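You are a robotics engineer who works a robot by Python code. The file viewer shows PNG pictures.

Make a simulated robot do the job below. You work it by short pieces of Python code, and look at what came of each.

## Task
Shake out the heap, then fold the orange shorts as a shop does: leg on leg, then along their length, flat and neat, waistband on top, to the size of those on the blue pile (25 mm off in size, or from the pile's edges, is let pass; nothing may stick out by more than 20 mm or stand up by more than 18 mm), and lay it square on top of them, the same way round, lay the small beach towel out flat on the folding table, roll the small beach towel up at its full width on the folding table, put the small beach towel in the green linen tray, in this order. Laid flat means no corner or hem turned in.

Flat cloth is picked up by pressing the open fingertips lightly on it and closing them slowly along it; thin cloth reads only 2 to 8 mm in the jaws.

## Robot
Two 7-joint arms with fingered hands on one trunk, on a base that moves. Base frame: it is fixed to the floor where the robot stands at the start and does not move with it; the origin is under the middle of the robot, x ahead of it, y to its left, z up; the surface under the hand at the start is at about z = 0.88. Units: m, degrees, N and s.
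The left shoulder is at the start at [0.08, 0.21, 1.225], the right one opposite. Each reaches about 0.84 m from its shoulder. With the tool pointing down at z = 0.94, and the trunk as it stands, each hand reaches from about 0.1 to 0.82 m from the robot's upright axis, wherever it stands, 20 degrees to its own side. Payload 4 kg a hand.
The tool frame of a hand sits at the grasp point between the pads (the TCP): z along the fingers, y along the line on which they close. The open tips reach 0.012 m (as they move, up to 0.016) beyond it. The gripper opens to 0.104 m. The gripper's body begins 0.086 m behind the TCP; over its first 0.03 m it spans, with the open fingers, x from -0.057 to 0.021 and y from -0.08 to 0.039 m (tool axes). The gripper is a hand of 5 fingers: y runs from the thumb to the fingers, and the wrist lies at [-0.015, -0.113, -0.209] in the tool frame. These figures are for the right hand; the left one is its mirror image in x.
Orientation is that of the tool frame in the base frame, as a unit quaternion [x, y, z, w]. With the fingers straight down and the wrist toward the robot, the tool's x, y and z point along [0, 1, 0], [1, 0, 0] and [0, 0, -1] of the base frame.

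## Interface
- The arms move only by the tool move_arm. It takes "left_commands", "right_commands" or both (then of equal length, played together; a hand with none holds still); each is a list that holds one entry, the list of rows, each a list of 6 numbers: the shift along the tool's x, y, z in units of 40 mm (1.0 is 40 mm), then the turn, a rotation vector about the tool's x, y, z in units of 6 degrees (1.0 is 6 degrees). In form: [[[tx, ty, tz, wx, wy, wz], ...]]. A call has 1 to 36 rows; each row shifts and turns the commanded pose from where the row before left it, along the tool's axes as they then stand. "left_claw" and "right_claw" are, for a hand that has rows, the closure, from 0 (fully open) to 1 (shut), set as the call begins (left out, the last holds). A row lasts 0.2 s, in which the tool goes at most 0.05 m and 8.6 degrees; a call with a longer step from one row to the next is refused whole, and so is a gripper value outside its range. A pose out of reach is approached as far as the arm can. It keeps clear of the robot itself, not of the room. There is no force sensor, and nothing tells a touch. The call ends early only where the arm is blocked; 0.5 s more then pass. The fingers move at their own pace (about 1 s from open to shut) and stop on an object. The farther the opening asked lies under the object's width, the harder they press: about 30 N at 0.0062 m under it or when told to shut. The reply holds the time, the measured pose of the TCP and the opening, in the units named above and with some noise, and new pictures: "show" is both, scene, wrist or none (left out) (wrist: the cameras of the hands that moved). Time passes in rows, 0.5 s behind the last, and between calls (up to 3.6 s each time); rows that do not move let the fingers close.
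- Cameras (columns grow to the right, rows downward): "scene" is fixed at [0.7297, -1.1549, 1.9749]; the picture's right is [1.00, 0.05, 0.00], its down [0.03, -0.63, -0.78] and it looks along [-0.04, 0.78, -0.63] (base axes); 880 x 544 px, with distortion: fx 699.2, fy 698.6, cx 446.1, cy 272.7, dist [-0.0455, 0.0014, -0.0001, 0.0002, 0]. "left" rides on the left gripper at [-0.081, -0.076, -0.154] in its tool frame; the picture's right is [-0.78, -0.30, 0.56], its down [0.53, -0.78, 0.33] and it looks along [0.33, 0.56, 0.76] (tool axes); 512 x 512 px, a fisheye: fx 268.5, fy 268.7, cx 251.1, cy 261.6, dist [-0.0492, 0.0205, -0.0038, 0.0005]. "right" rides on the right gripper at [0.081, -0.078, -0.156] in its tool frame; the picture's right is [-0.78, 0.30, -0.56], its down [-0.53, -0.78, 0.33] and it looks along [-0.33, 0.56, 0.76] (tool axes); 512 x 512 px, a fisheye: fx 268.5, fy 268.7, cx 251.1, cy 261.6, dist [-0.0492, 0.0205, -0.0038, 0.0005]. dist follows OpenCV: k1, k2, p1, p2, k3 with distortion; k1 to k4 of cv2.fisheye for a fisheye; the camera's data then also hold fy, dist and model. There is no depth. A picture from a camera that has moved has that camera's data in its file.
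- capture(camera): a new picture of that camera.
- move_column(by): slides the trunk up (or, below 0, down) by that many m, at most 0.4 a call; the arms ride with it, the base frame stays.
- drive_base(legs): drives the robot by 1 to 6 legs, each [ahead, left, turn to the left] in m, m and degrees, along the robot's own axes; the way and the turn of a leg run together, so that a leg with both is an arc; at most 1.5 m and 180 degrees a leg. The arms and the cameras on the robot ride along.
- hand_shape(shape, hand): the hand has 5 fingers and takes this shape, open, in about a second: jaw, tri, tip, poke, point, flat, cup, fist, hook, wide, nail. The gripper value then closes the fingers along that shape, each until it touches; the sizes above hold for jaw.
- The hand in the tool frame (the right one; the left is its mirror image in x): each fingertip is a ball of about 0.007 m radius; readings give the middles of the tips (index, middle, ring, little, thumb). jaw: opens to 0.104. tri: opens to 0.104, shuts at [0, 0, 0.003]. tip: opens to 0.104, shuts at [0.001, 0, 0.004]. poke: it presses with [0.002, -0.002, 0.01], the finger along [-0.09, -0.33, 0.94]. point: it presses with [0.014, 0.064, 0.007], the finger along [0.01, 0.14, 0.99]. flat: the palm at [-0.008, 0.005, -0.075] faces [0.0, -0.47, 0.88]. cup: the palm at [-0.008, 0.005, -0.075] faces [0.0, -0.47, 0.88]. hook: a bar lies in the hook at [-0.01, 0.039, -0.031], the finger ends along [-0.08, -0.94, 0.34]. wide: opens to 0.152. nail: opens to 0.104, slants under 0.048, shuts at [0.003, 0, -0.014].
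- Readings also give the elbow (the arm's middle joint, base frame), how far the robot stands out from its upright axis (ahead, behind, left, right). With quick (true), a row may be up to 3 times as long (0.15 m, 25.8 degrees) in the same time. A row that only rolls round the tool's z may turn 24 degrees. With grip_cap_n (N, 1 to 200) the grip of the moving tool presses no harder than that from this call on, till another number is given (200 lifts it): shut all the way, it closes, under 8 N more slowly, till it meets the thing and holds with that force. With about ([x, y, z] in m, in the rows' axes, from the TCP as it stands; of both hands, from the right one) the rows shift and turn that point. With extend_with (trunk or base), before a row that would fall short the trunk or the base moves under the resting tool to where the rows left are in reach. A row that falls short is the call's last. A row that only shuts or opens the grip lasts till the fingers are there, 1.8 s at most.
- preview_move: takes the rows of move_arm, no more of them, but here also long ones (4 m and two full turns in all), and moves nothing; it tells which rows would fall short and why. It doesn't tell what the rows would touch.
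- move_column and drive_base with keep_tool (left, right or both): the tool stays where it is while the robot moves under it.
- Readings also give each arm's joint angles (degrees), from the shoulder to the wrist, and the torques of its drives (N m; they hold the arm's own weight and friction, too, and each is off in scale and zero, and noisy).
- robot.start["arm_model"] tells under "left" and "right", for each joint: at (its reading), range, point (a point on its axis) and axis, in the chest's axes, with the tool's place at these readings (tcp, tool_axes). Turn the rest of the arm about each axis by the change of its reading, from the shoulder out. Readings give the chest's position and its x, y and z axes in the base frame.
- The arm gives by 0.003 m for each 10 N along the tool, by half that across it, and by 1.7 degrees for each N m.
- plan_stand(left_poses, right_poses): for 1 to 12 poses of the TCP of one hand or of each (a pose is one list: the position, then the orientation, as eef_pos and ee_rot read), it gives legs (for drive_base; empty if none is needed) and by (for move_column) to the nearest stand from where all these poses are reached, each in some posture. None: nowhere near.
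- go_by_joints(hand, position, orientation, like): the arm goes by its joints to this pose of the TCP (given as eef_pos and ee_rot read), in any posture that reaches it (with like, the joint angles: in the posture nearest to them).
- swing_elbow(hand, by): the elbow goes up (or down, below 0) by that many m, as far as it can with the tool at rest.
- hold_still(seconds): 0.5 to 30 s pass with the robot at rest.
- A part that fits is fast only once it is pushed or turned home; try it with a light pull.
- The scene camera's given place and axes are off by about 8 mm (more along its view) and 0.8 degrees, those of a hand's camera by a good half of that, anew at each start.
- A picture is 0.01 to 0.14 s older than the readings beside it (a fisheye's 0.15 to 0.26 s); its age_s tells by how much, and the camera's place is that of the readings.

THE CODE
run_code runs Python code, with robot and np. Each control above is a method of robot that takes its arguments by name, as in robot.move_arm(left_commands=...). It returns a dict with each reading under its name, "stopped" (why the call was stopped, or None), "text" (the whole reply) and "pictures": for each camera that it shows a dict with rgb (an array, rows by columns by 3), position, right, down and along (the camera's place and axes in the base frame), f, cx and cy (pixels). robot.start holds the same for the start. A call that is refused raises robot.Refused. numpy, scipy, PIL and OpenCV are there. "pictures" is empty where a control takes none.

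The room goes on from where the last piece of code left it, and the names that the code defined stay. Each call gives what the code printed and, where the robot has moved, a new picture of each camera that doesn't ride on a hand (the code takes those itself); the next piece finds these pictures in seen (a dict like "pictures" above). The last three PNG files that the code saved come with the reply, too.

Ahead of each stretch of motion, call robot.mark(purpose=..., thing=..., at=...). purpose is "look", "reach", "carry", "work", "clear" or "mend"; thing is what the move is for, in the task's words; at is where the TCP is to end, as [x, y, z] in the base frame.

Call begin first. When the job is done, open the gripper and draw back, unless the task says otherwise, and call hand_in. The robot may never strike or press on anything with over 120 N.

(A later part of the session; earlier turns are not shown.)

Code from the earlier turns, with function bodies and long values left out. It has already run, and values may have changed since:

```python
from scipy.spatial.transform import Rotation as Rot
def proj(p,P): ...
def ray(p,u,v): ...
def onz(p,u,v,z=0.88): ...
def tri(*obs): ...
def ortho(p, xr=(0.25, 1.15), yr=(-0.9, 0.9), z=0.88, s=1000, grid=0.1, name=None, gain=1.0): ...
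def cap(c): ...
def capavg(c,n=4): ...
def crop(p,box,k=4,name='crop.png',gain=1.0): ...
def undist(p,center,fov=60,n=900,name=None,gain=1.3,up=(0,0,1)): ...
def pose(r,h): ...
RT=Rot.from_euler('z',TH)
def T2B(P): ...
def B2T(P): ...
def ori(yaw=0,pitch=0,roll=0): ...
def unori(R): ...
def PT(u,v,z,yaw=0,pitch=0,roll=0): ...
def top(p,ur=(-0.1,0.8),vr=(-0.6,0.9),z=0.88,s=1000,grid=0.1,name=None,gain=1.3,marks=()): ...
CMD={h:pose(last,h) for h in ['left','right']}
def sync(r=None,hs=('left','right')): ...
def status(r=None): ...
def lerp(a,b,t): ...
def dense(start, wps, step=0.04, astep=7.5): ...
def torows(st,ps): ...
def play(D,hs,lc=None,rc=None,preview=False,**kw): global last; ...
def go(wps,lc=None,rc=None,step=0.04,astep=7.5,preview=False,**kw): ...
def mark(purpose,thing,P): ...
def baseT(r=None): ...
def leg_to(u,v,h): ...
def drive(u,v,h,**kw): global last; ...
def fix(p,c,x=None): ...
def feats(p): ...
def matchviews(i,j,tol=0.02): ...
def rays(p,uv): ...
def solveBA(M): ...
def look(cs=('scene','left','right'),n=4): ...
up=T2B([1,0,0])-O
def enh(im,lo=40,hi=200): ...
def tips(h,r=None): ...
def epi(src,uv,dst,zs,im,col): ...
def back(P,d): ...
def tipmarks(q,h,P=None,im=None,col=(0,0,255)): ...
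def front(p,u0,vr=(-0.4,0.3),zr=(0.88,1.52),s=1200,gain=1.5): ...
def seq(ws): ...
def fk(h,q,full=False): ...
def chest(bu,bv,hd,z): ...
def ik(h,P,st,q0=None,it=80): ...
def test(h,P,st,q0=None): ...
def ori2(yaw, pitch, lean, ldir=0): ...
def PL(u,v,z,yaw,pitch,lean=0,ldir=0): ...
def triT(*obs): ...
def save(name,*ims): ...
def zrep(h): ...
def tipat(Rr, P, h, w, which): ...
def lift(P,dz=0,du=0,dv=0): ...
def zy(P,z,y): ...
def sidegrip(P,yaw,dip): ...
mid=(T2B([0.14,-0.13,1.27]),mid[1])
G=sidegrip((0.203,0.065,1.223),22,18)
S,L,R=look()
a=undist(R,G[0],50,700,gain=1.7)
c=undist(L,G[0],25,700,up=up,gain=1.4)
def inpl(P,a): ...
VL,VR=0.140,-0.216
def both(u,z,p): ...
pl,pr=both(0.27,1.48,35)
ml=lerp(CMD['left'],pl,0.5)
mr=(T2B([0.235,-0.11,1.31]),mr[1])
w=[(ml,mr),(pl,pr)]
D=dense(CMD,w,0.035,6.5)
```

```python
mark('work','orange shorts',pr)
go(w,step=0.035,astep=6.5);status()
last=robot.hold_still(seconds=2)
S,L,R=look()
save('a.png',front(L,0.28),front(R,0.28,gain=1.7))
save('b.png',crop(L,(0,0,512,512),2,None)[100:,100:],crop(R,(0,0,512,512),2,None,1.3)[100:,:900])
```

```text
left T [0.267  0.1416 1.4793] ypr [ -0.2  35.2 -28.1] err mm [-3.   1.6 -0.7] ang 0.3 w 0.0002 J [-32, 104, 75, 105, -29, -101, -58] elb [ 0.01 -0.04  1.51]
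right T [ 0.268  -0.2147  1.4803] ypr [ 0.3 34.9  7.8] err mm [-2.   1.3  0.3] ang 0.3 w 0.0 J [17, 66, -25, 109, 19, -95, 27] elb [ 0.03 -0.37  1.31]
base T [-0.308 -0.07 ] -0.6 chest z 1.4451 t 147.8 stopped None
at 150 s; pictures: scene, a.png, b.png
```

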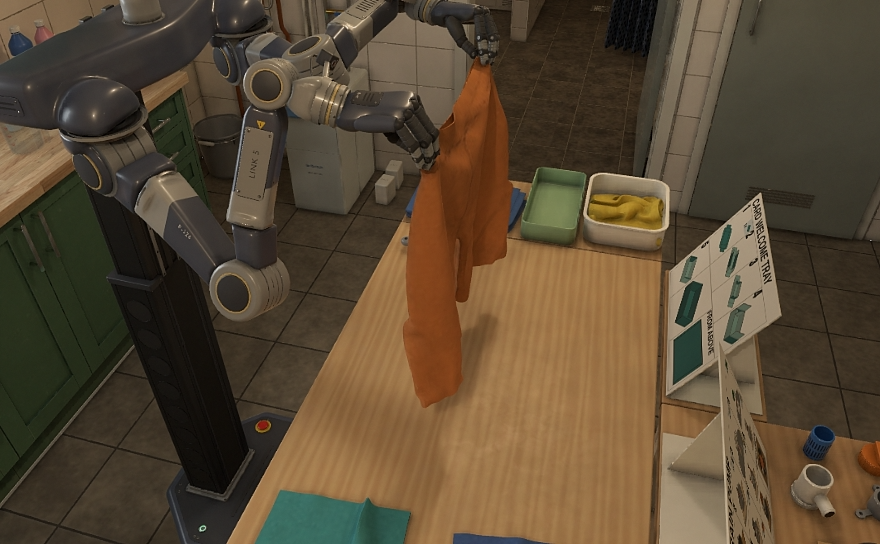

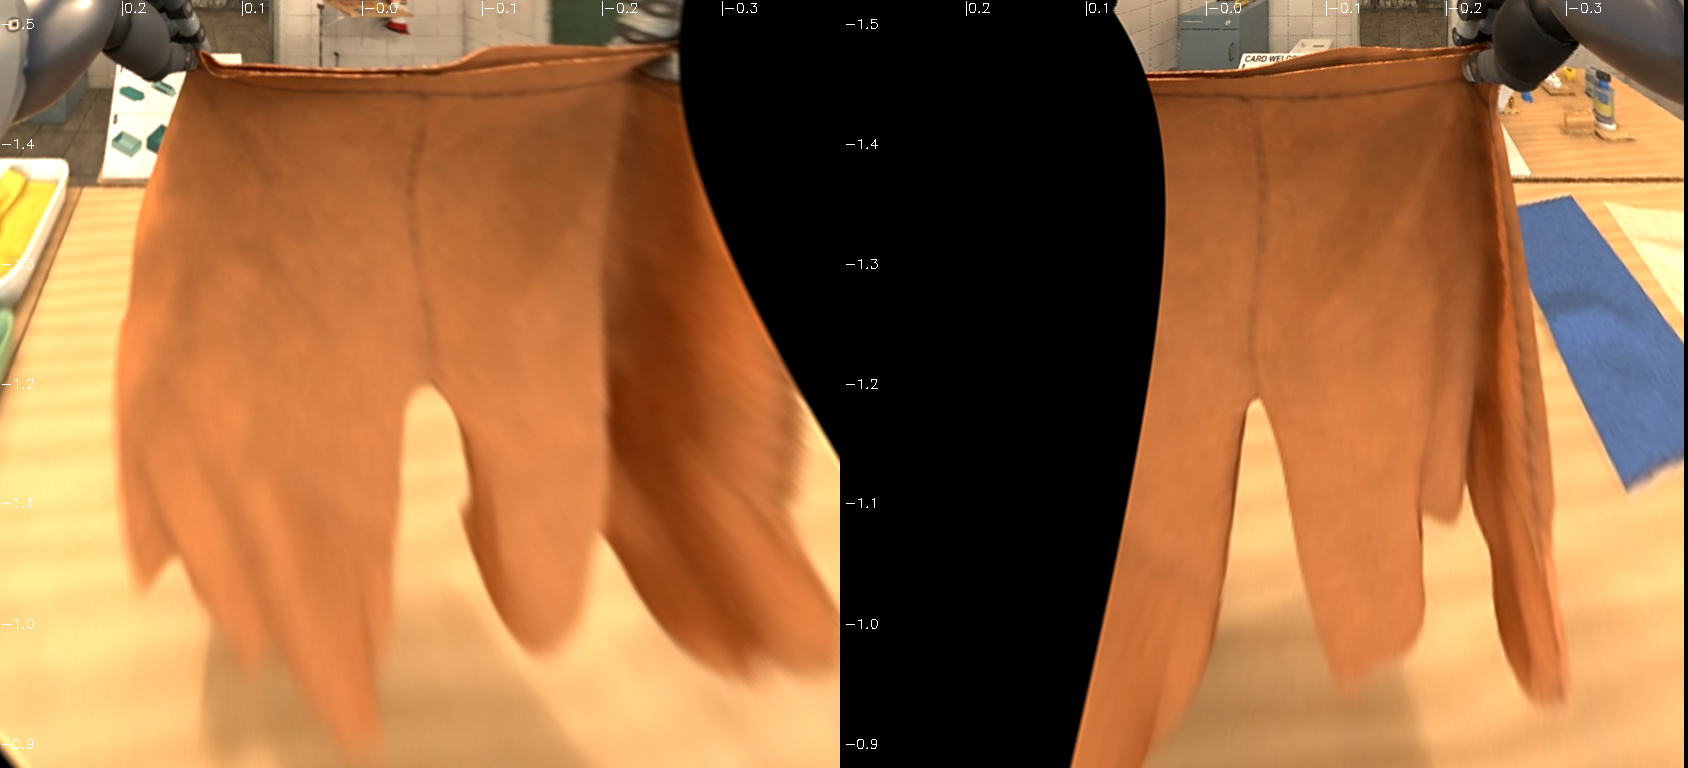

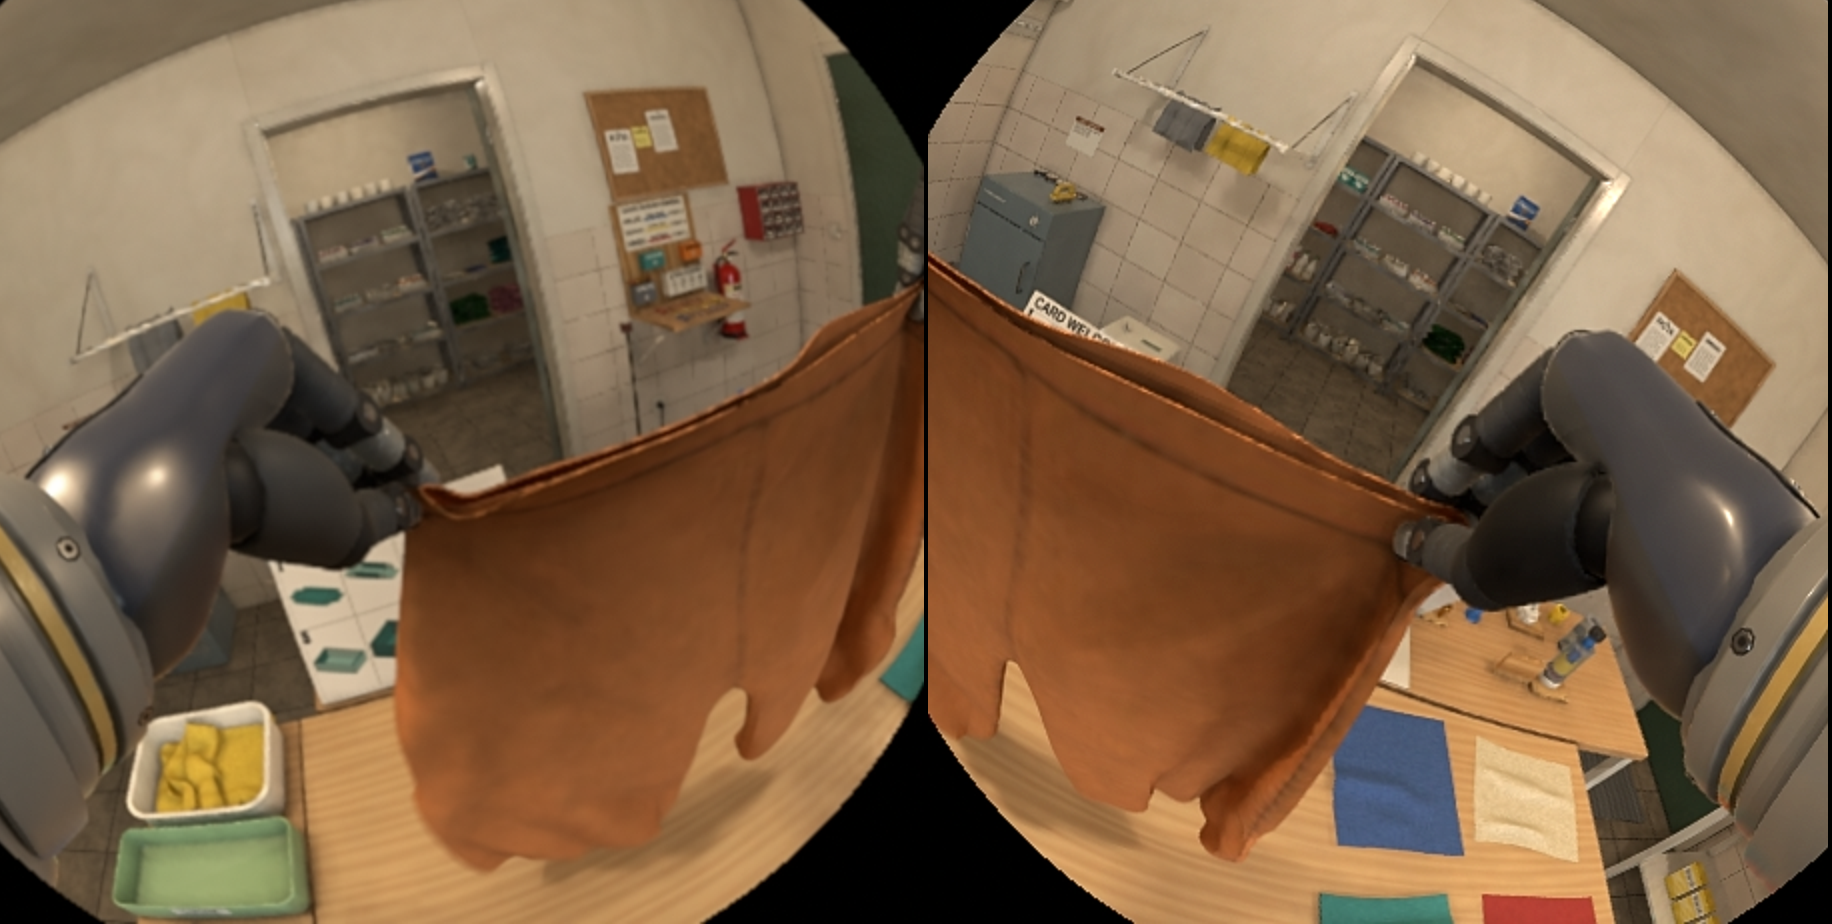

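```python
last=robot.swing_elbow(hand='left',by=-0.25);sync(hs=('left',));status()
pr=inpl(PT(0.27,-0.183,1.335,25,5),5)
go([(None,pr)],preview=True)
mark('work','orange shorts',pr)
go([(None,pr)],step=0.03);status()
last=robot.hold_still(seconds=1.5)
S,L,R=look()
save('a.png',front(L,0.28),front(R,0.28,gain=1.7))
```

```text
left T [0.2675 0.1436 1.4781] ypr [  0.1  35.  -28.2] err mm [0. 0. 0.] ang 0.0 w 0.0002 J [11, 59, 14, 104, 35, -97, 3] elb [0.02 0.18 1.27]
right T [ 0.2683 -0.2149  1.4811] ypr [ 0.1 34.9  7.9] err mm [-1.7  1.1  1.1] ang 0.2 w 0.0 J [17, 66, -25, 109, 19, -95, 27] elb [ 0.02 -0.37  1.3 ]
base T [-0.308 -0.07 ] -0.6 chest z 1.4452 t 155.7 stopped None
every row is in reach
right fingertips at the last pose, as now bent (base frame): [[0.676, -0.227, 1.332], [0.676, -0.245, 1.33], [0.681, -0.262, 1.331], [0.685, -0.276, 1.343], [0.666, -0.235, 1.331]]
left T [0.2683 0.1411 1.4779] ypr [  0.1  35.1 -28.1] err mm [ 0.8 -2.5 -0.2] ang 0.1 w 0.0002 J [11, 59, 14, 105, 35, -97, 3] elb [0.02 0.17 1.27]
right T [ 0.2688 -0.1816  1.3359] ypr [25.2  5.3  4.8] err mm [-1.2  1.4  0.9] ang 0.4 w 0.0 J [16, 62, -27, 90, 41, -99, 7] elb [ 0.02 -0.37  1.29]
base T [-0.308 -0.07 ] -0.6 chest z 1.4429 t 157.4 stopped None
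at 160 s; pictures: scene, a.png
```

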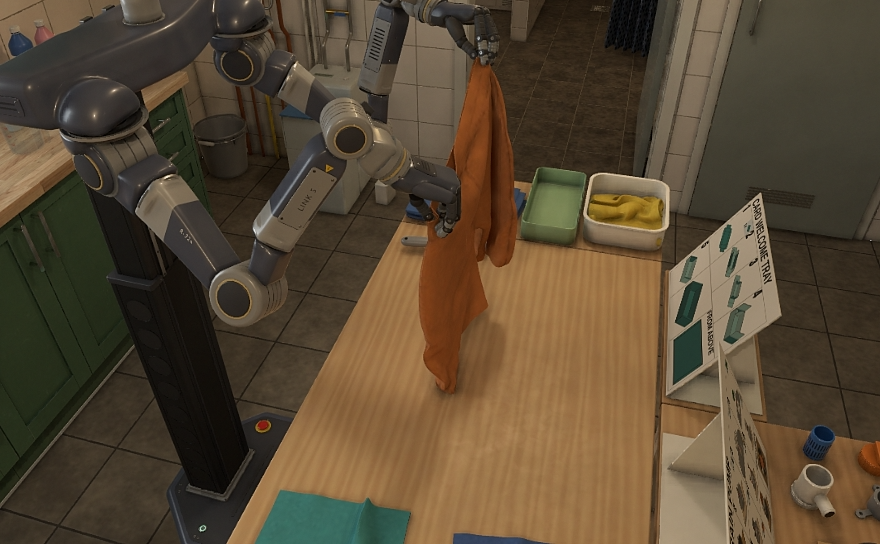

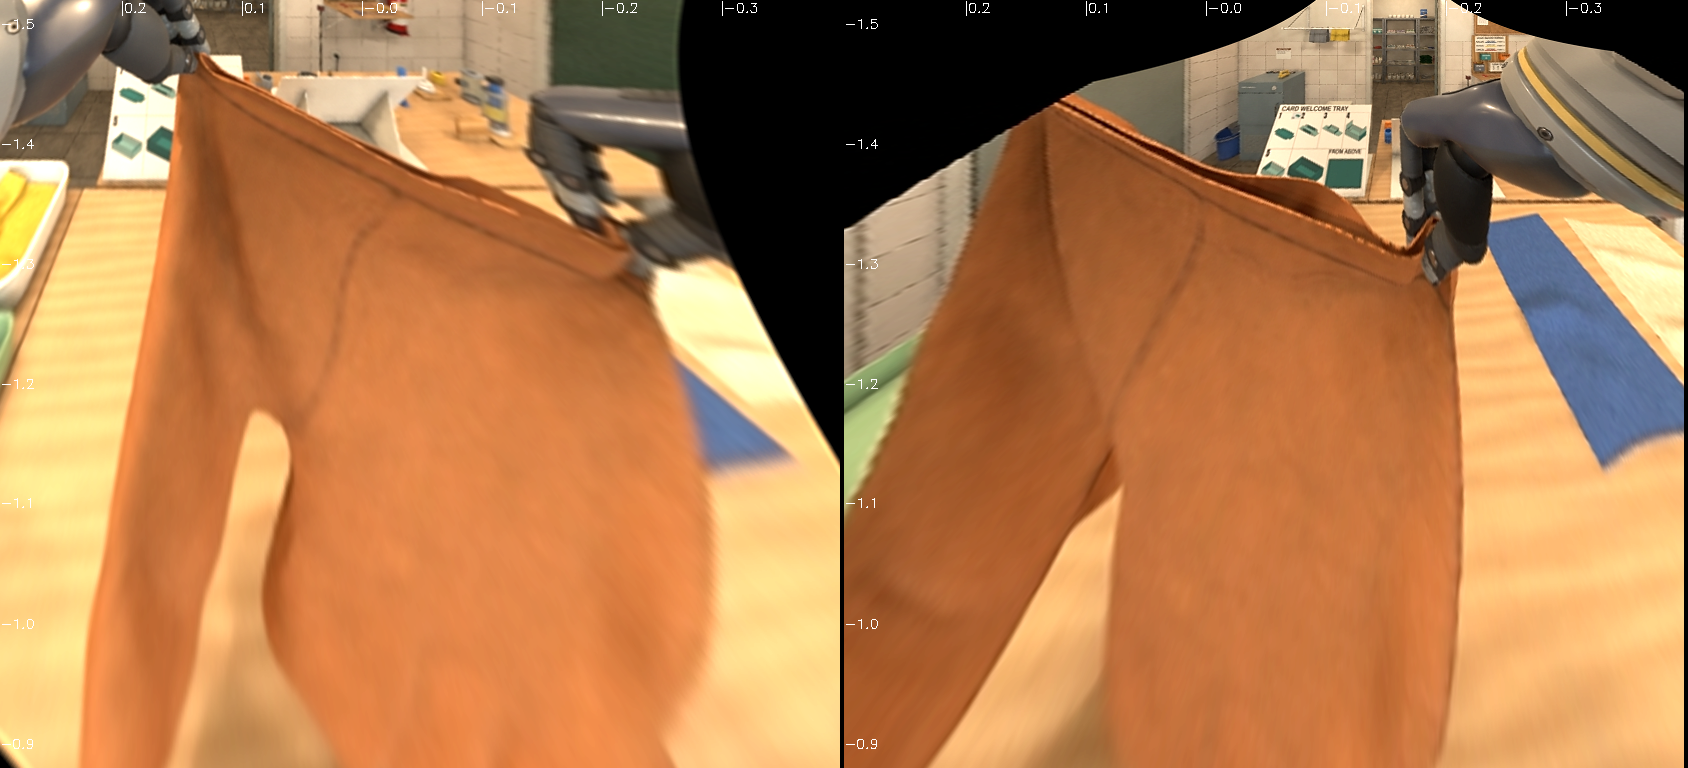

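```python
def LH(u,z,p,v=None): return inpl(PT(u,VL if v is None else v,z,0,p),-28)
w=[(LH(0.24,1.478,35),inpl(PT(0.215,-0.183,1.335,30,5),5),0.03),(LH(0.20,1.478,35),inpl(PT(0.175,-0.207,1.40,35,10),5),0.03),(LH(0.19,1.478,35),inpl(PT(0.18,VR,1.465,30,20),5),0.025)]
go(w,preview=True)
go(w);status()
last=robot.hold_still(seconds=1.5)
S,L,R=look()
save('a.png',front(L,0.2),front(R,0.2,gain=1.7))
```

```text
every row is in reach
left fingertips at the last pose, as now bent (base frame): [[0.667, 0.085, 1.48], [0.67, 0.102, 1.47], [0.678, 0.117, 1.468], [0.68, 0.135, 1.471], [0.666, 0.096, 1.475]]
right fingertips at the last pose, as now bent (base frame): [[0.581, -0.24, 1.462], [0.583, -0.258, 1.46], [0.589, -0.274, 1.461], [0.591, -0.289, 1.473], [0.572, -0.249, 1.459]]
left T [0.1884 0.1393 1.4783] ypr [  0.1  35.1 -28.1] err mm [-1.6 -0.7  0.3] ang 0.1 w 0.0002 J [19, 56, 10, 119, 44, -106, 14] elb [0.   0.21 1.26]
right T [ 0.1772 -0.2168  1.4659] ypr [29.8 19.8  4.8] err mm [-2.8 -0.8  0.9] ang 0.4 w 0.0 J [36, 76, -27, 108, 68, -100, 18] elb [-0.   -0.46  1.36]
base T [-0.308 -0.07 ] -0.6 chest z 1.4453 t 165.3 stopped None
at 168 s; pictures: scene, a.png
```

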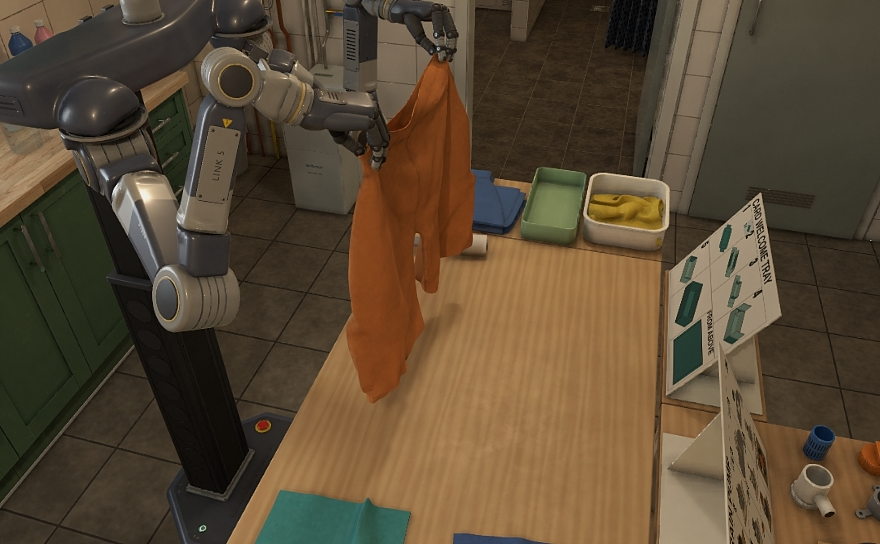

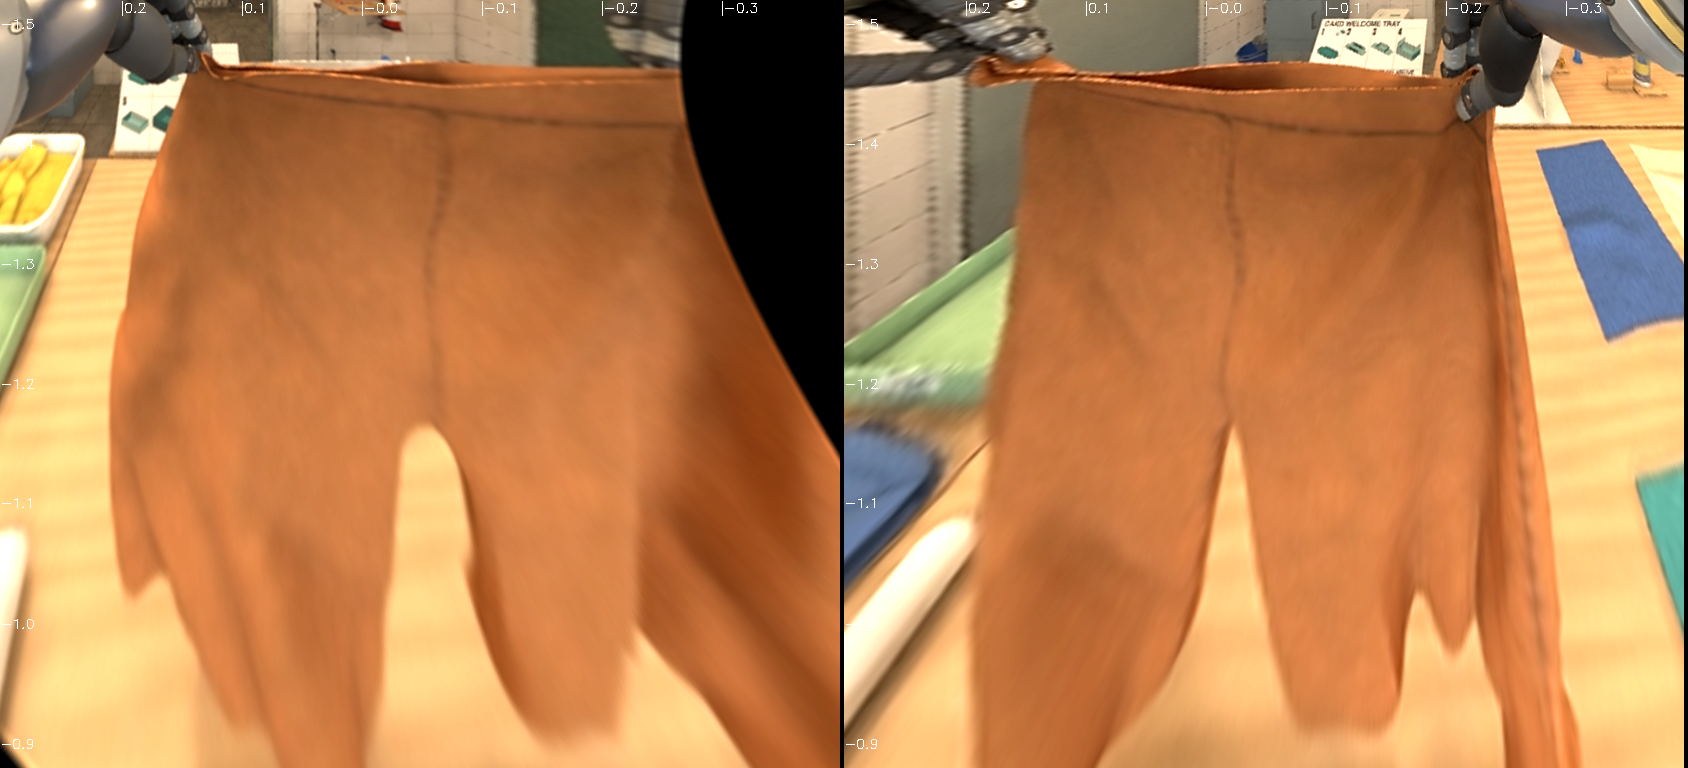

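```python
def tilted(u,z,p,k,Lw=0.356):
    ph=np.radians(17*k);ps=np.radians(14*k)
    vr=VR-(u-0.04)*np.tan(np.radians(14))
    r_=np.array([u,vr,z]);l_=r_+Lw*np.array([np.cos(ph)*np.sin(ps),np.cos(ph)*np.cos(ps),np.sin(ph)])
    return (inpl(PT(*l_,-14*k,p+6*k),-28+12*k),inpl(PT(*r_,5-10*k,p),8+10*k))
start=tilted(0.22,1.47,33,1)
path=[(0.27,1.47,36,1),(0.34,1.47,40,1),(0.40,1.46,43,1),(0.425,1.425,44,1),(0.425,1.37,44,1),(0.40,1.31,44,1),(0.365,1.25,44,1),(0.32,1.19,43,1),(0.275,1.13,42,0.95),(0.23,1.075,41,0.85),(0.185,1.025,40,0.72),(0.145,0.98,39,0.58),(0.11,0.948,38,0.43),(0.08,0.925,37,0.28),(0.058,0.912,36,0.15),(0.042,0.906,36,0.06),(0.032,0.903,36,0)]
ws=[tilted(*p) for p in path]
D=dense(CMD,[start],0.04);D={h:D[h]+seq(ws)[h] for h in D}
play(D,['left','right'],preview=True)
mark('work','orange shorts',ws[-1][1])
go([start],step=0.03);status()
last=robot.hold_still(seconds=2)
S,L,R=look()
save('a.png',front(L,0.27,zr=(0.9,1.6),s=1100),front(R,0.27,zr=(0.9,1.6),s=1100,gain=1.7))
```

```text
every row is in reach
left fingertips at the last pose, as now bent (base frame): [[0.513, 0.119, 0.905], [0.517, 0.136, 0.895], [0.524, 0.152, 0.893], [0.526, 0.17, 0.896], [0.512, 0.131, 0.9]]
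right fingertips at the last pose, as now bent (base frame): [[0.443, -0.209, 0.901], [0.437, -0.226, 0.897], [0.436, -0.243, 0.898], [0.429, -0.258, 0.908], [0.432, -0.214, 0.895]]
left T [0.301  0.0682 1.5745] ypr [-14.   38.9 -15.9] err mm [-1.4 -1.2  0.4] ang 0.1 w 0.0002 J [11, 78, -2, 89, 36, -91, 6] elb [0.06 0.19 1.36]
right T [ 0.22   -0.2611  1.4703] ypr [-5.1 32.9 18. ] err mm [ 0.  -0.2  0.3] ang 0.1 w 0.0 J [39, 66, -31, 119, 40, -92, 40] elb [-0.03 -0.46  1.31]
base T [-0.308 -0.07 ] -0.6 chest z 1.4446 t 173.4 stopped None
at 176 s; pictures: scene, a.png
```

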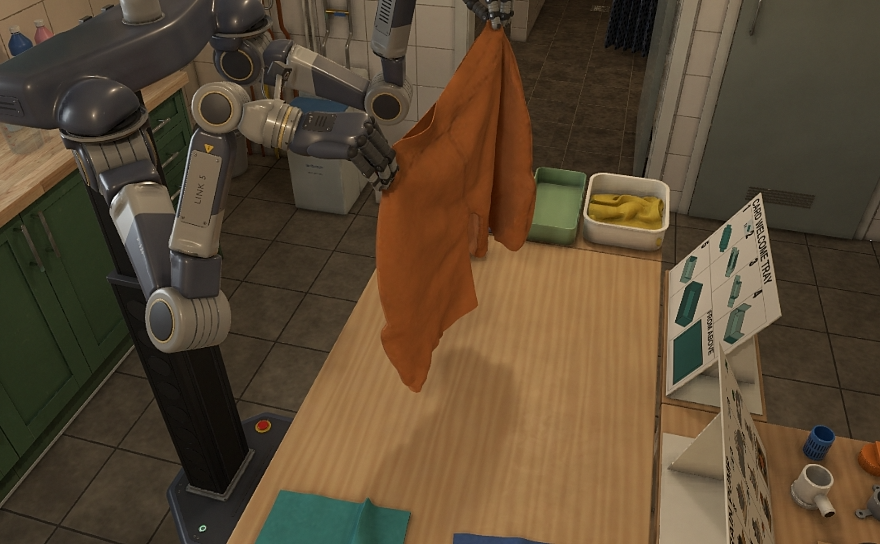

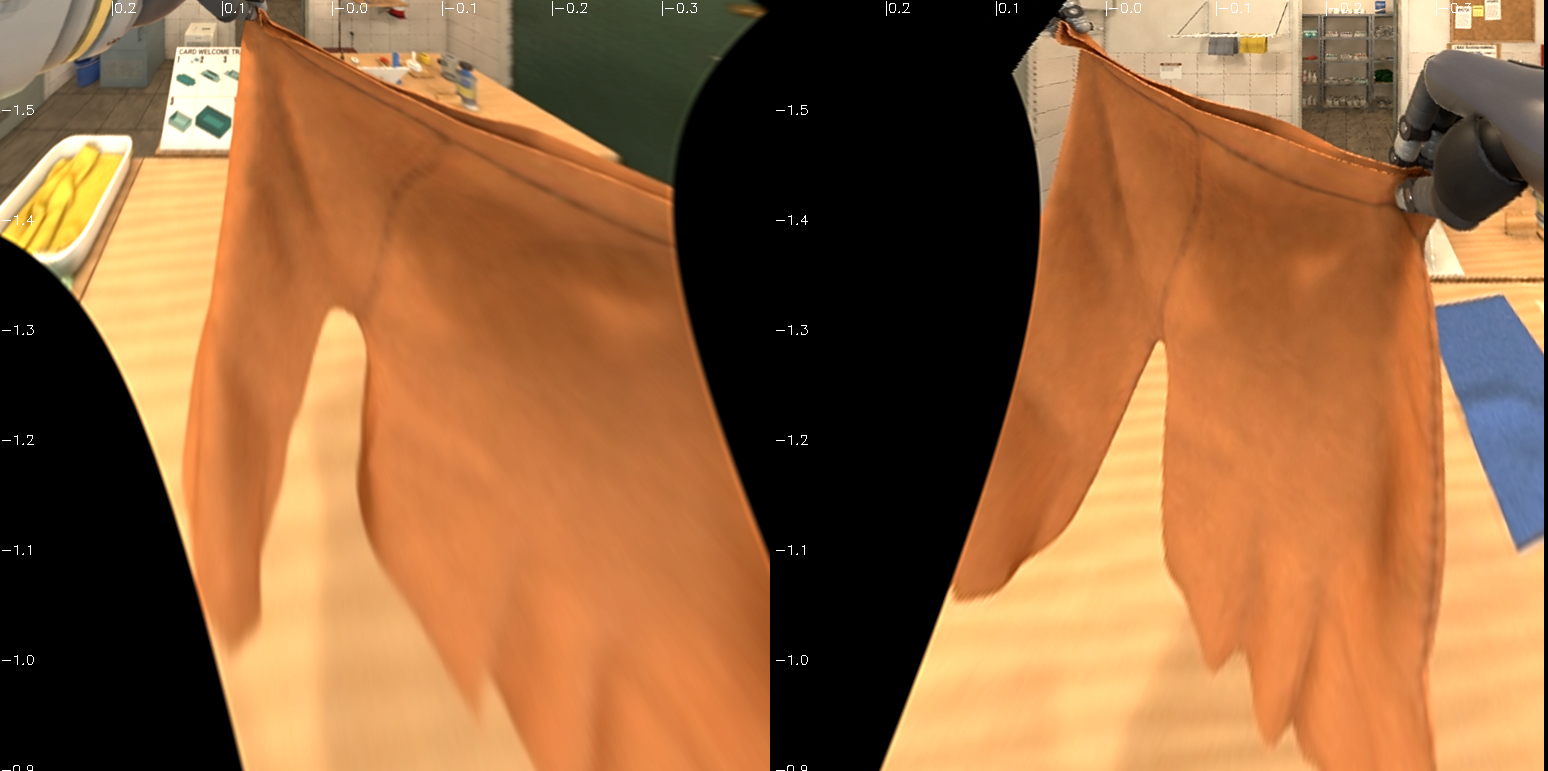

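```python
pre=[(0.22,1.47,33,0.87),(0.22,1.47,33,0.74),(0.22,1.47,33,0.62),(0.22,1.47,33,0.55),(0.22,1.47,33,0.52),(0.22,1.47,33,0.5)]
ks=[0.5]*7+[0.45,0.4,0.35,0.3,0.25,0.2,0.14,0.08,0.03,0]
path=[(0.27,1.47,36),(0.34,1.47,40),(0.40,1.46,43),(0.435,1.425,44),(0.435,1.37,44),(0.41,1.31,44),(0.37,1.25,44),(0.325,1.19,43),(0.278,1.13,42),(0.23,1.075,41),(0.185,1.025,40),(0.145,0.98,39),(0.11,0.948,38),(0.08,0.927,37),(0.058,0.914,36),(0.042,0.908,36),(0.032,0.905,36)]
ws=[tilted(*p) for p in pre]+[tilted(*p,k) for p,k in zip(path,ks)]
play(seq(ws),['left','right'],preview=True)
play(seq(ws),['left','right'],quick=True);status()
S,L,R=look()
top(S,(-0.05,0.6),(-0.45,0.35),0.886,1400,name='a.png')
crop(S,(300,270,600,500),6,'b.png',1.5);
```

```text
every row is in reach
left fingertips at the last pose, as now bent (base frame): [[0.513, 0.119, 0.907], [0.517, 0.136, 0.897], [0.525, 0.151, 0.895], [0.527, 0.169, 0.899], [0.512, 0.131, 0.902]]
right fingertips at the last pose, as now bent (base frame): [[0.442, -0.208, 0.903], [0.438, -0.227, 0.9], [0.435, -0.243, 0.9], [0.428, -0.258, 0.91], [0.431, -0.213, 0.897]]
left T [0.0321 0.1395 0.9053] ypr [  0.1  36.2 -28.3] err mm [ 0.1 -2.5  0.3] ang 0.3 w 0.0002 J [24, -20, 18, 66, 103, -66, -108] elb [-0.33  0.08  1.17]
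right T [ 0.0302 -0.2124  0.9055] ypr [ 4.8 36.3  8.1] err mm [-1.8  1.6  0.5] ang 0.4 w 0.0 J [66, -37, -10, 77, 90, -60, -130] elb [-0.31 -0.11  1.21]
base T [-0.308 -0.07 ] -0.6 chest z 1.4447 t 185.3 stopped None
at 185 s; pictures: scene, a.png, b.png
```

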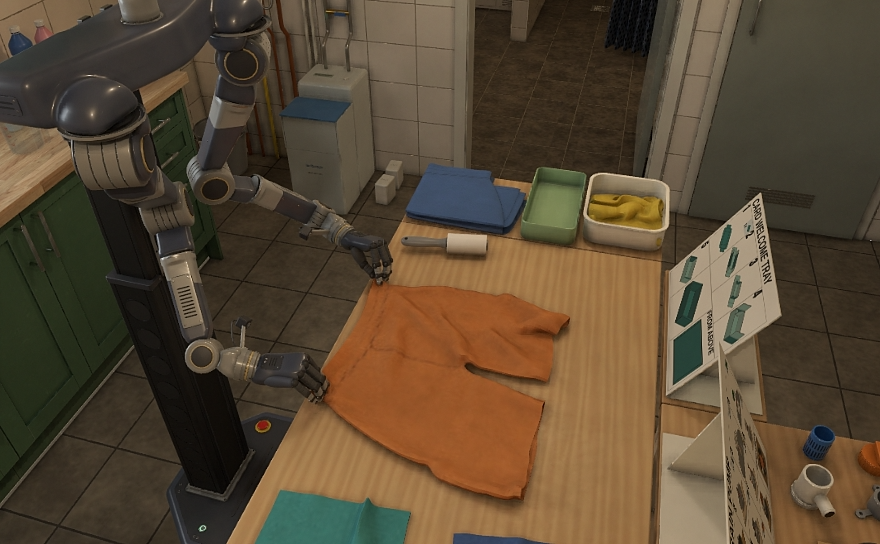

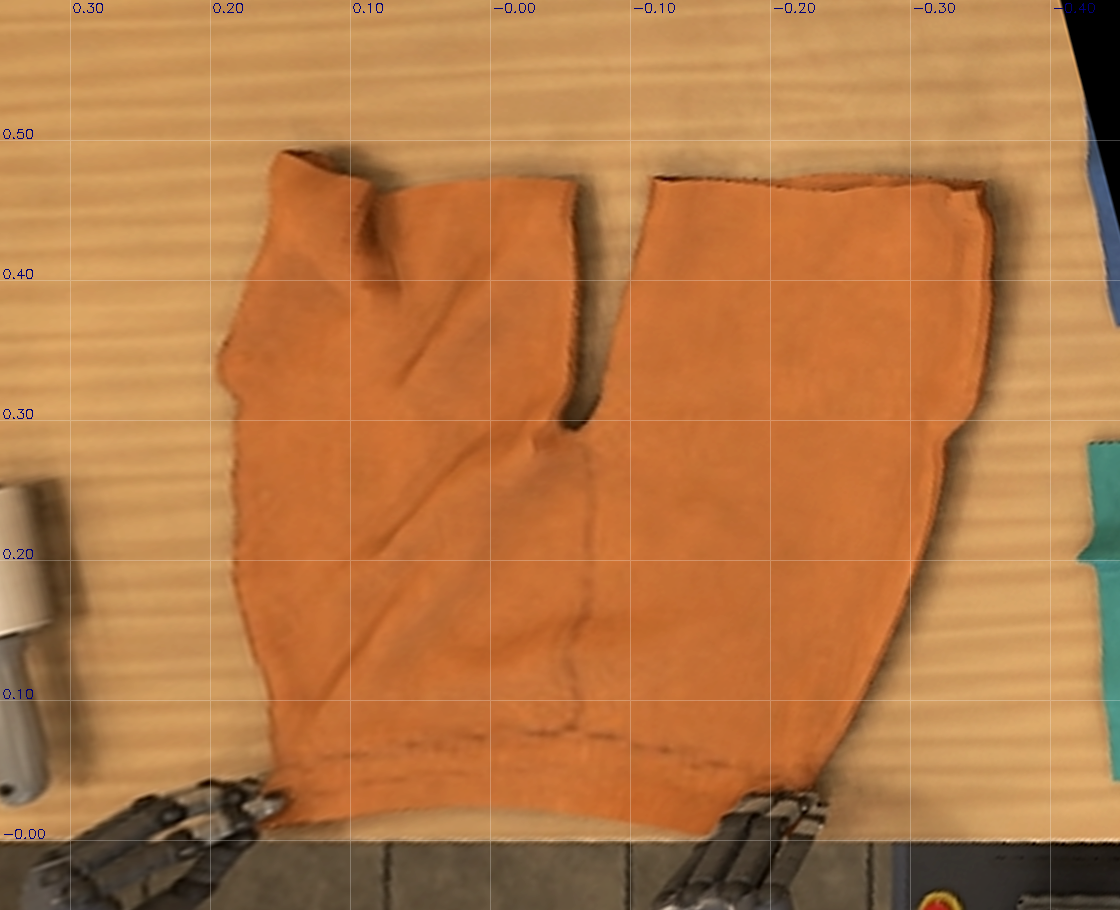

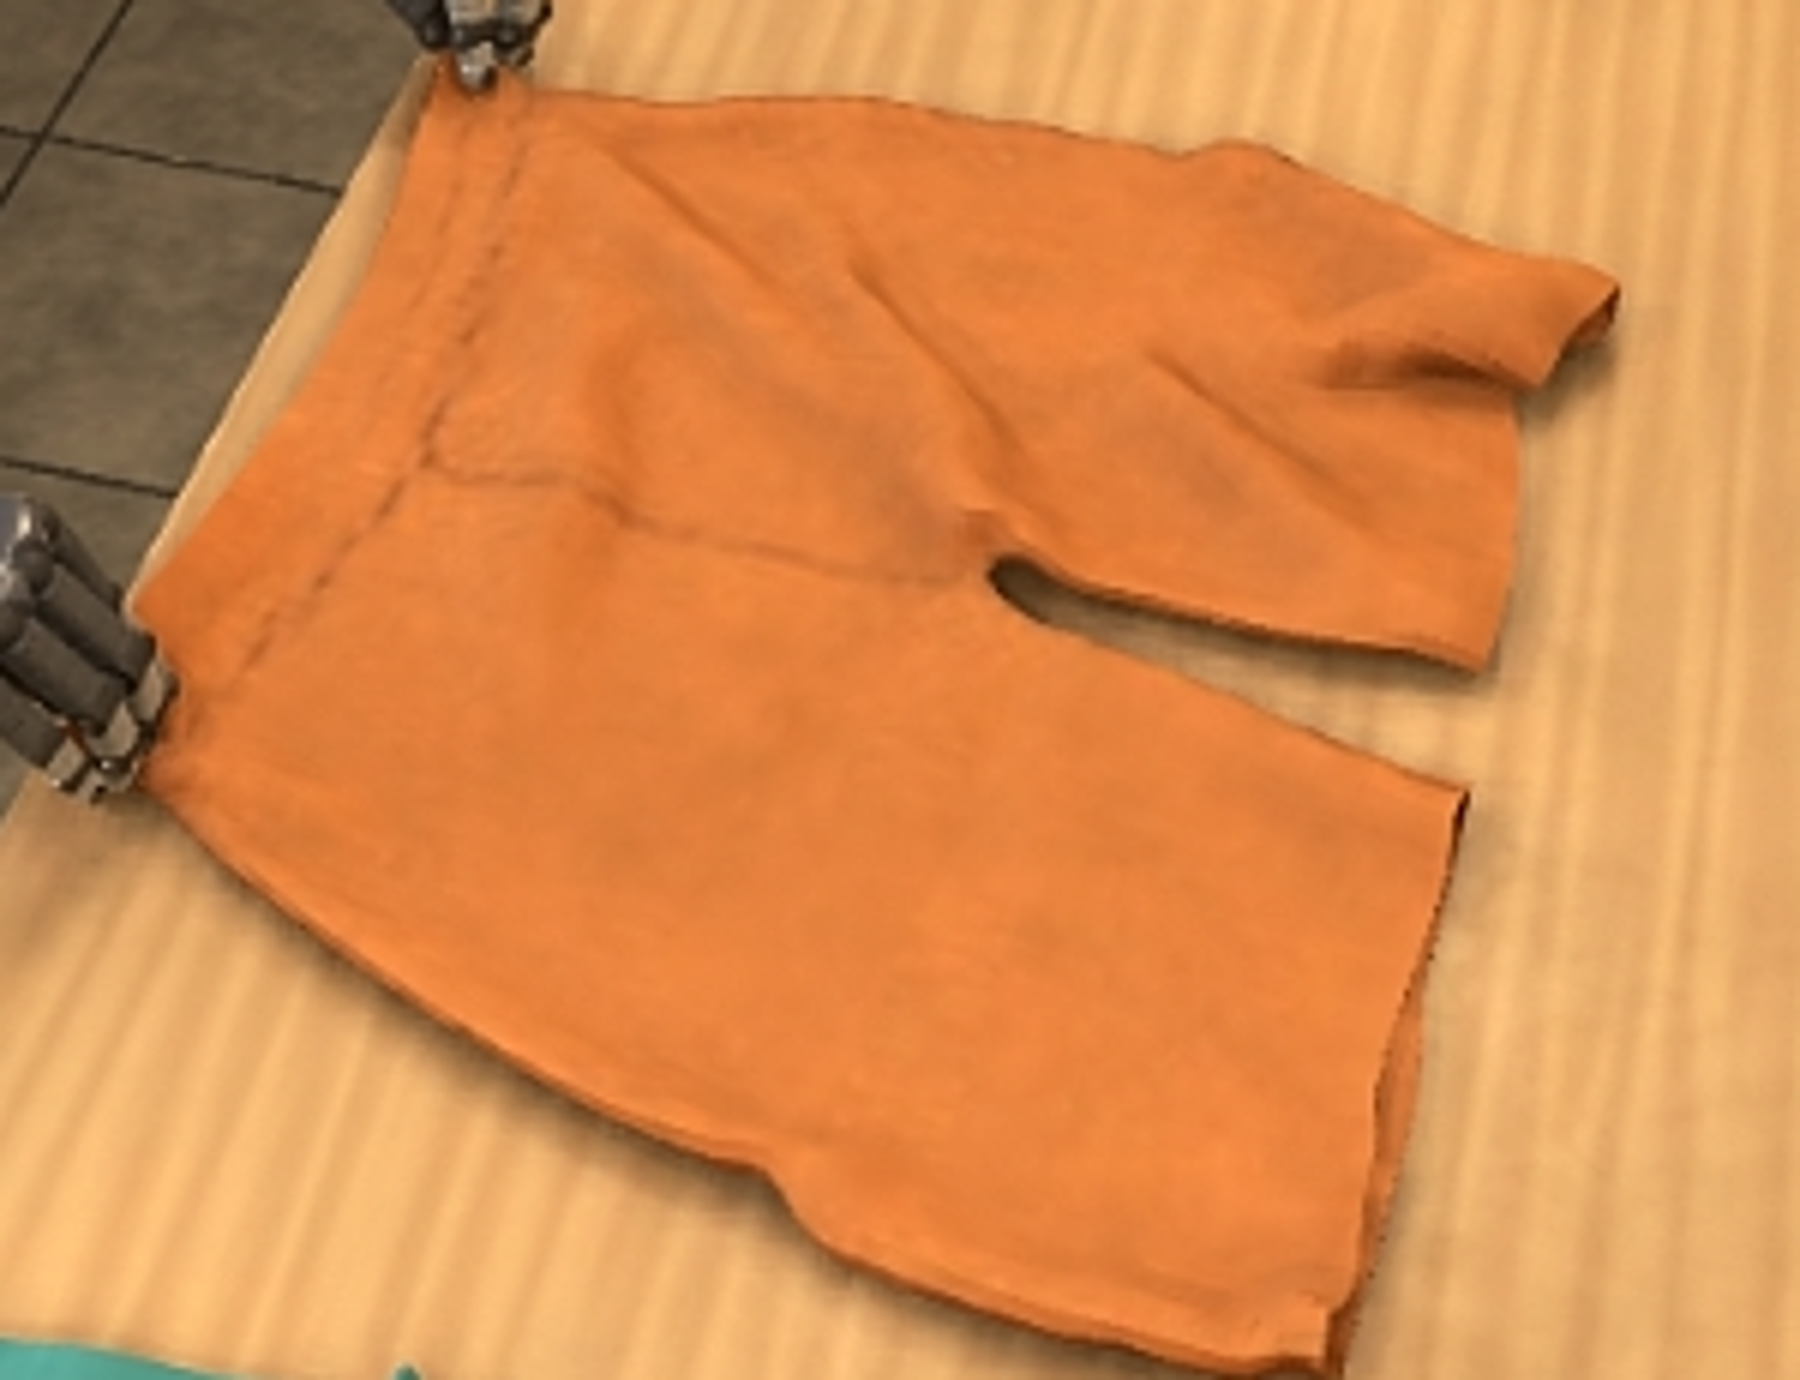

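```python
pl,pr=CMD['left'],CMD['right']
pl2=lift(pl,-0.002,0.012,0.0);pr2=lift(pr,-0.003,0.014,-0.008)
go([(pl2,pr2)],step=0.01)
mark('clear','orange shorts',lift(pr2,0.05,-0.04))
ws=[lift(pr2,0.005),lift(pr2,0.010,-0.008),lift(pr2,0.02,-0.03),lift(pr2,0.05,-0.04)]
play({'right':ws},['right'],rc=0.65);status()
S,R=look(('scene','right'))
save('a.png',top(S,(-0.03,0.55),(-0.4,0.25),0.886,1500,0.05),undist(R,T2B([0.04,-0.17,0.89]),70,870,gain=1.6)['rgb'])
w=[(None,PT(0.15,-0.2,1.08,20,25)),(None,PT(0.3,-0.1,1.12,45,15))]
go(w,preview=True);
```

```text
left T [0.0426 0.1385 0.904 ] ypr [  0.1  36.2 -28.3] err mm [-1.4 -3.5  1. ] ang 0.3 w 0.0002 J [24, -18, 17, 65, 103, -65, -108] elb [-0.33  0.09  1.16]
right T [ 0.0054 -0.221   0.9504] ypr [ 4.6 36.2  8.1] err mm [-0.6  1.  -1.6] ang 0.4 w 0.0378 J [68, -43, -5, 90, 84, -67, -124] elb [-0.31 -0.08  1.24]
base T [-0.308 -0.07 ] -0.6 chest z 1.4449 t 187.3 stopped None
right hand would fall short: row 8, 9, 10 (row 8: joint 1 at its end (1 is at the shoulder); short by 0.033 m and 5.0 degrees; another posture of the arm reaches the last pose; with extend_with the robot looks for a place from which the rows are in reach)
right fingertips at the last pose, as now bent (base frame): [[0.739, -0.141, 1.122], [0.749, -0.155, 1.123], [0.757, -0.169, 1.127], [0.764, -0.182, 1.139], [0.701, -0.173, 1.11]]
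at 187 s; pictures: scene, a.png
```

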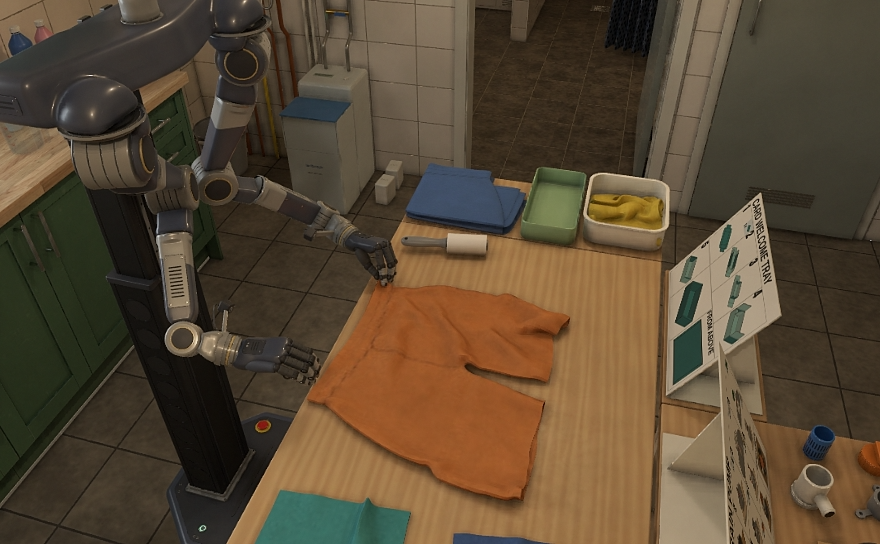

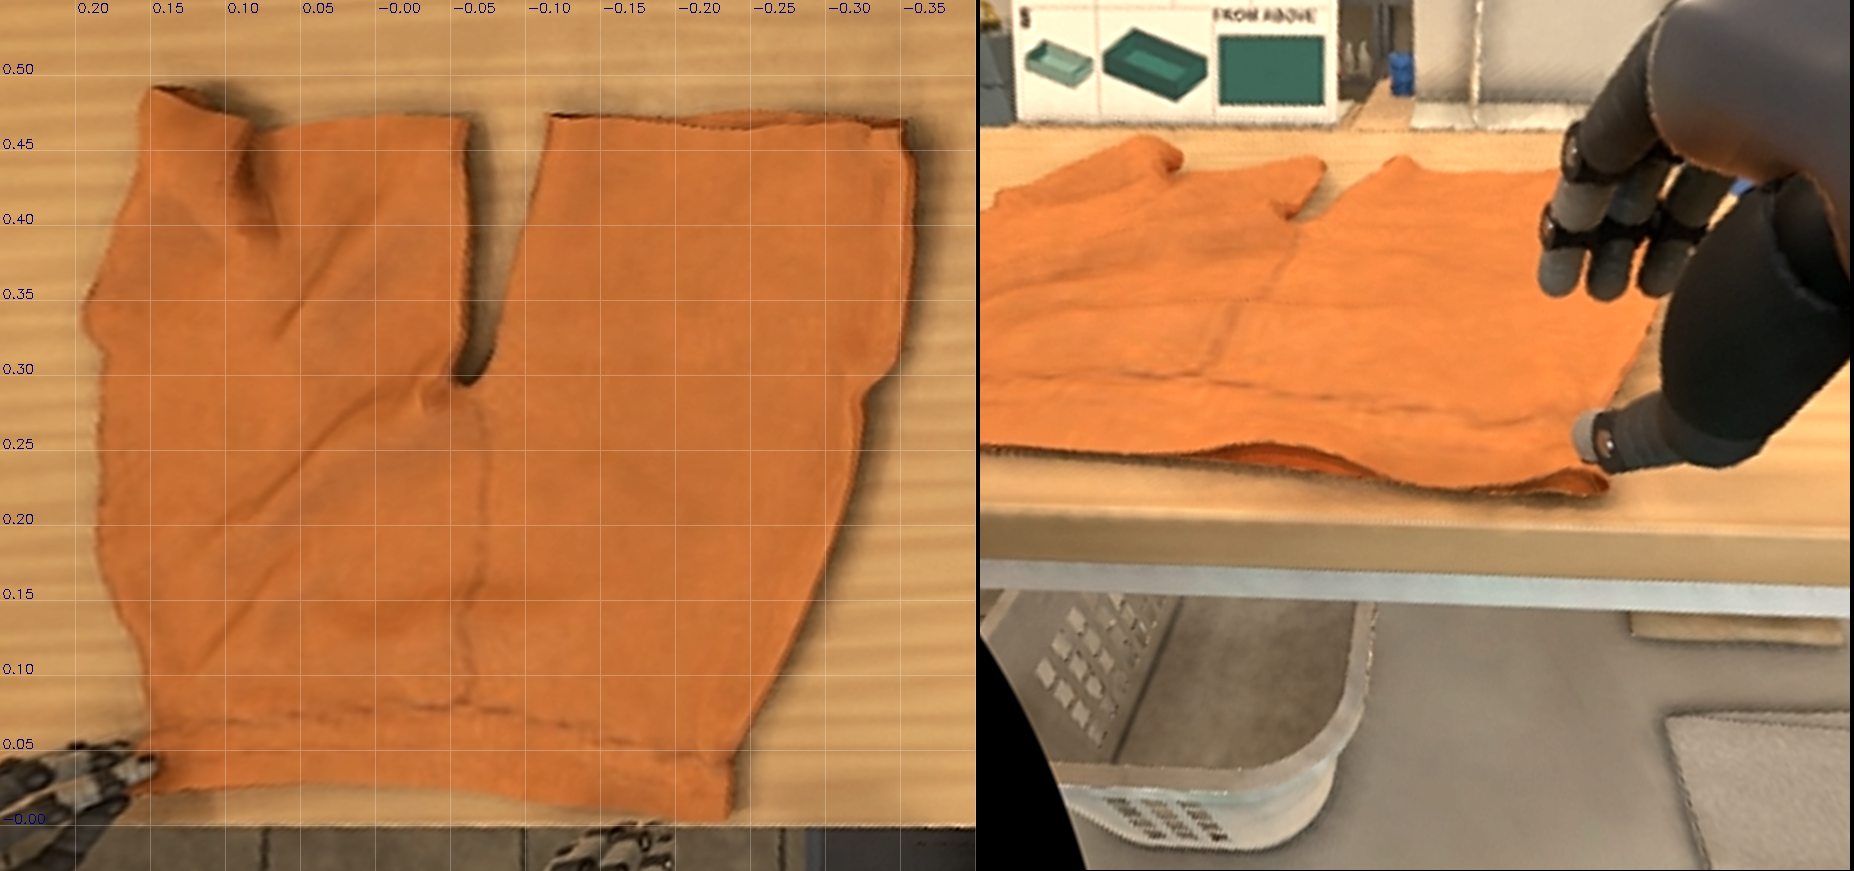

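```python
sync()
stA=(-0.305,0.04,40,1.23);stB=(-0.305,-0.21,40,1.23)
ql=last['left_joint angles']
ql=test('left',PT(0.043,0.139,0.905,-45,42),stA,ql)
q=test('left',PL(0.04,0.12,0.94,-88,25,25),stA,ql);q=test('left',PL(0.03,0.04,1.0,-92,5,25),stA,q);q=test('left',PL(0.02,-0.19,0.96,-95,-10,25),stB,q);q=test('left',PL(0.015,-0.225,0.91,-95,-25,25),stB,q)
q=test('right',PL(0.46,0.15,0.91,80,-10,20),stA);q=test('right',PL(0.46,0.21,0.92,80,-10,20),stA,q);q=test('right',PL(0.47,0.08,1.03,85,0,20),stA,q)
q=test('right',PL(0.47,-0.17,1.03,85,10,20),stB,q);q=test('right',PL(0.455,-0.335,0.91,85,28,25),stB,q)
pr=PT(0.27,-0.16,1.2,40,15)
q=test('right',pr,(-0.308,-0.07,-0.6,1.445),[20,40,-35,90,50,-70,0])
```

```text
left [0.043 0.139 0.905] err 0.1 q [-3, 0, -26, 96, 73, -59, -75] elbow [-0.4   0.25  0.93] wrist [-0.11  0.3   0.98]
left [0.04 0.12 0.94] err 0.0 q [-8, 25, -31, 88, 75, -85, -93] elbow [-0.29  0.32  0.95] wrist [-0.02  0.31  1.07]
left [0.03 0.04 1.  ] err 0.1 q [-23, 40, -41, 100, 53, -85, -57] elbow [-0.21  0.32  0.99] wrist [-0.04  0.17  1.19]
left [ 0.02 -0.19  0.96] err 0.0 q [-24, 39, -49, 102, 39, -90, -53] elbow [-0.21  0.06  0.99] wrist [-0.06 -0.12  1.17]
left [ 0.015 -0.225  0.91 ] err 0.1 q [-37, 42, -56, 92, 23, -91, -39] elbow [-0.19  0.03  1.  ] wrist [-0.07 -0.22  1.13]
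right [0.46 0.15 0.91] err 0.1 q [44, 61, -52, 51, 54, -62, -53] elbow [ 0.14 -0.11  1.07] wrist [0.38 0.07 1.12]
right [0.46 0.21 0.92] err 0.1 q [35, 65, -52, 44, 54, -60, -49] elbow [ 0.16 -0.07  1.09] wrist [0.38 0.13 1.13]
right [0.47 0.08 1.03] err 0.1 q [55, 69, -43, 55, 70, -77, -68] elbow [ 0.15 -0.15  1.11] wrist [ 0.4  -0.04  1.23]
right [ 0.47 -0.17  1.03] err 0.0 q [57, 65, -39, 54, 77, -76, -76] elbow [ 0.14 -0.41  1.09] wrist [ 0.4  -0.32  1.21]
right [ 0.455 -0.335  0.91 ] err 0.1 q [68, 61, -29, 19, 95, -89, -129] elbow [ 0.11 -0.45  1.07] wrist [ 0.39 -0.54  1.03]
right [ 0.27 -0.16  1.2 ] err 0.0 q [27, 39, -40, 92, 44, -71, -18] elbow [-0.08 -0.37  1.2 ] wrist [ 0.15 -0.28  1.37]
at 187 s; pictures: none, as the robot has not moved
```

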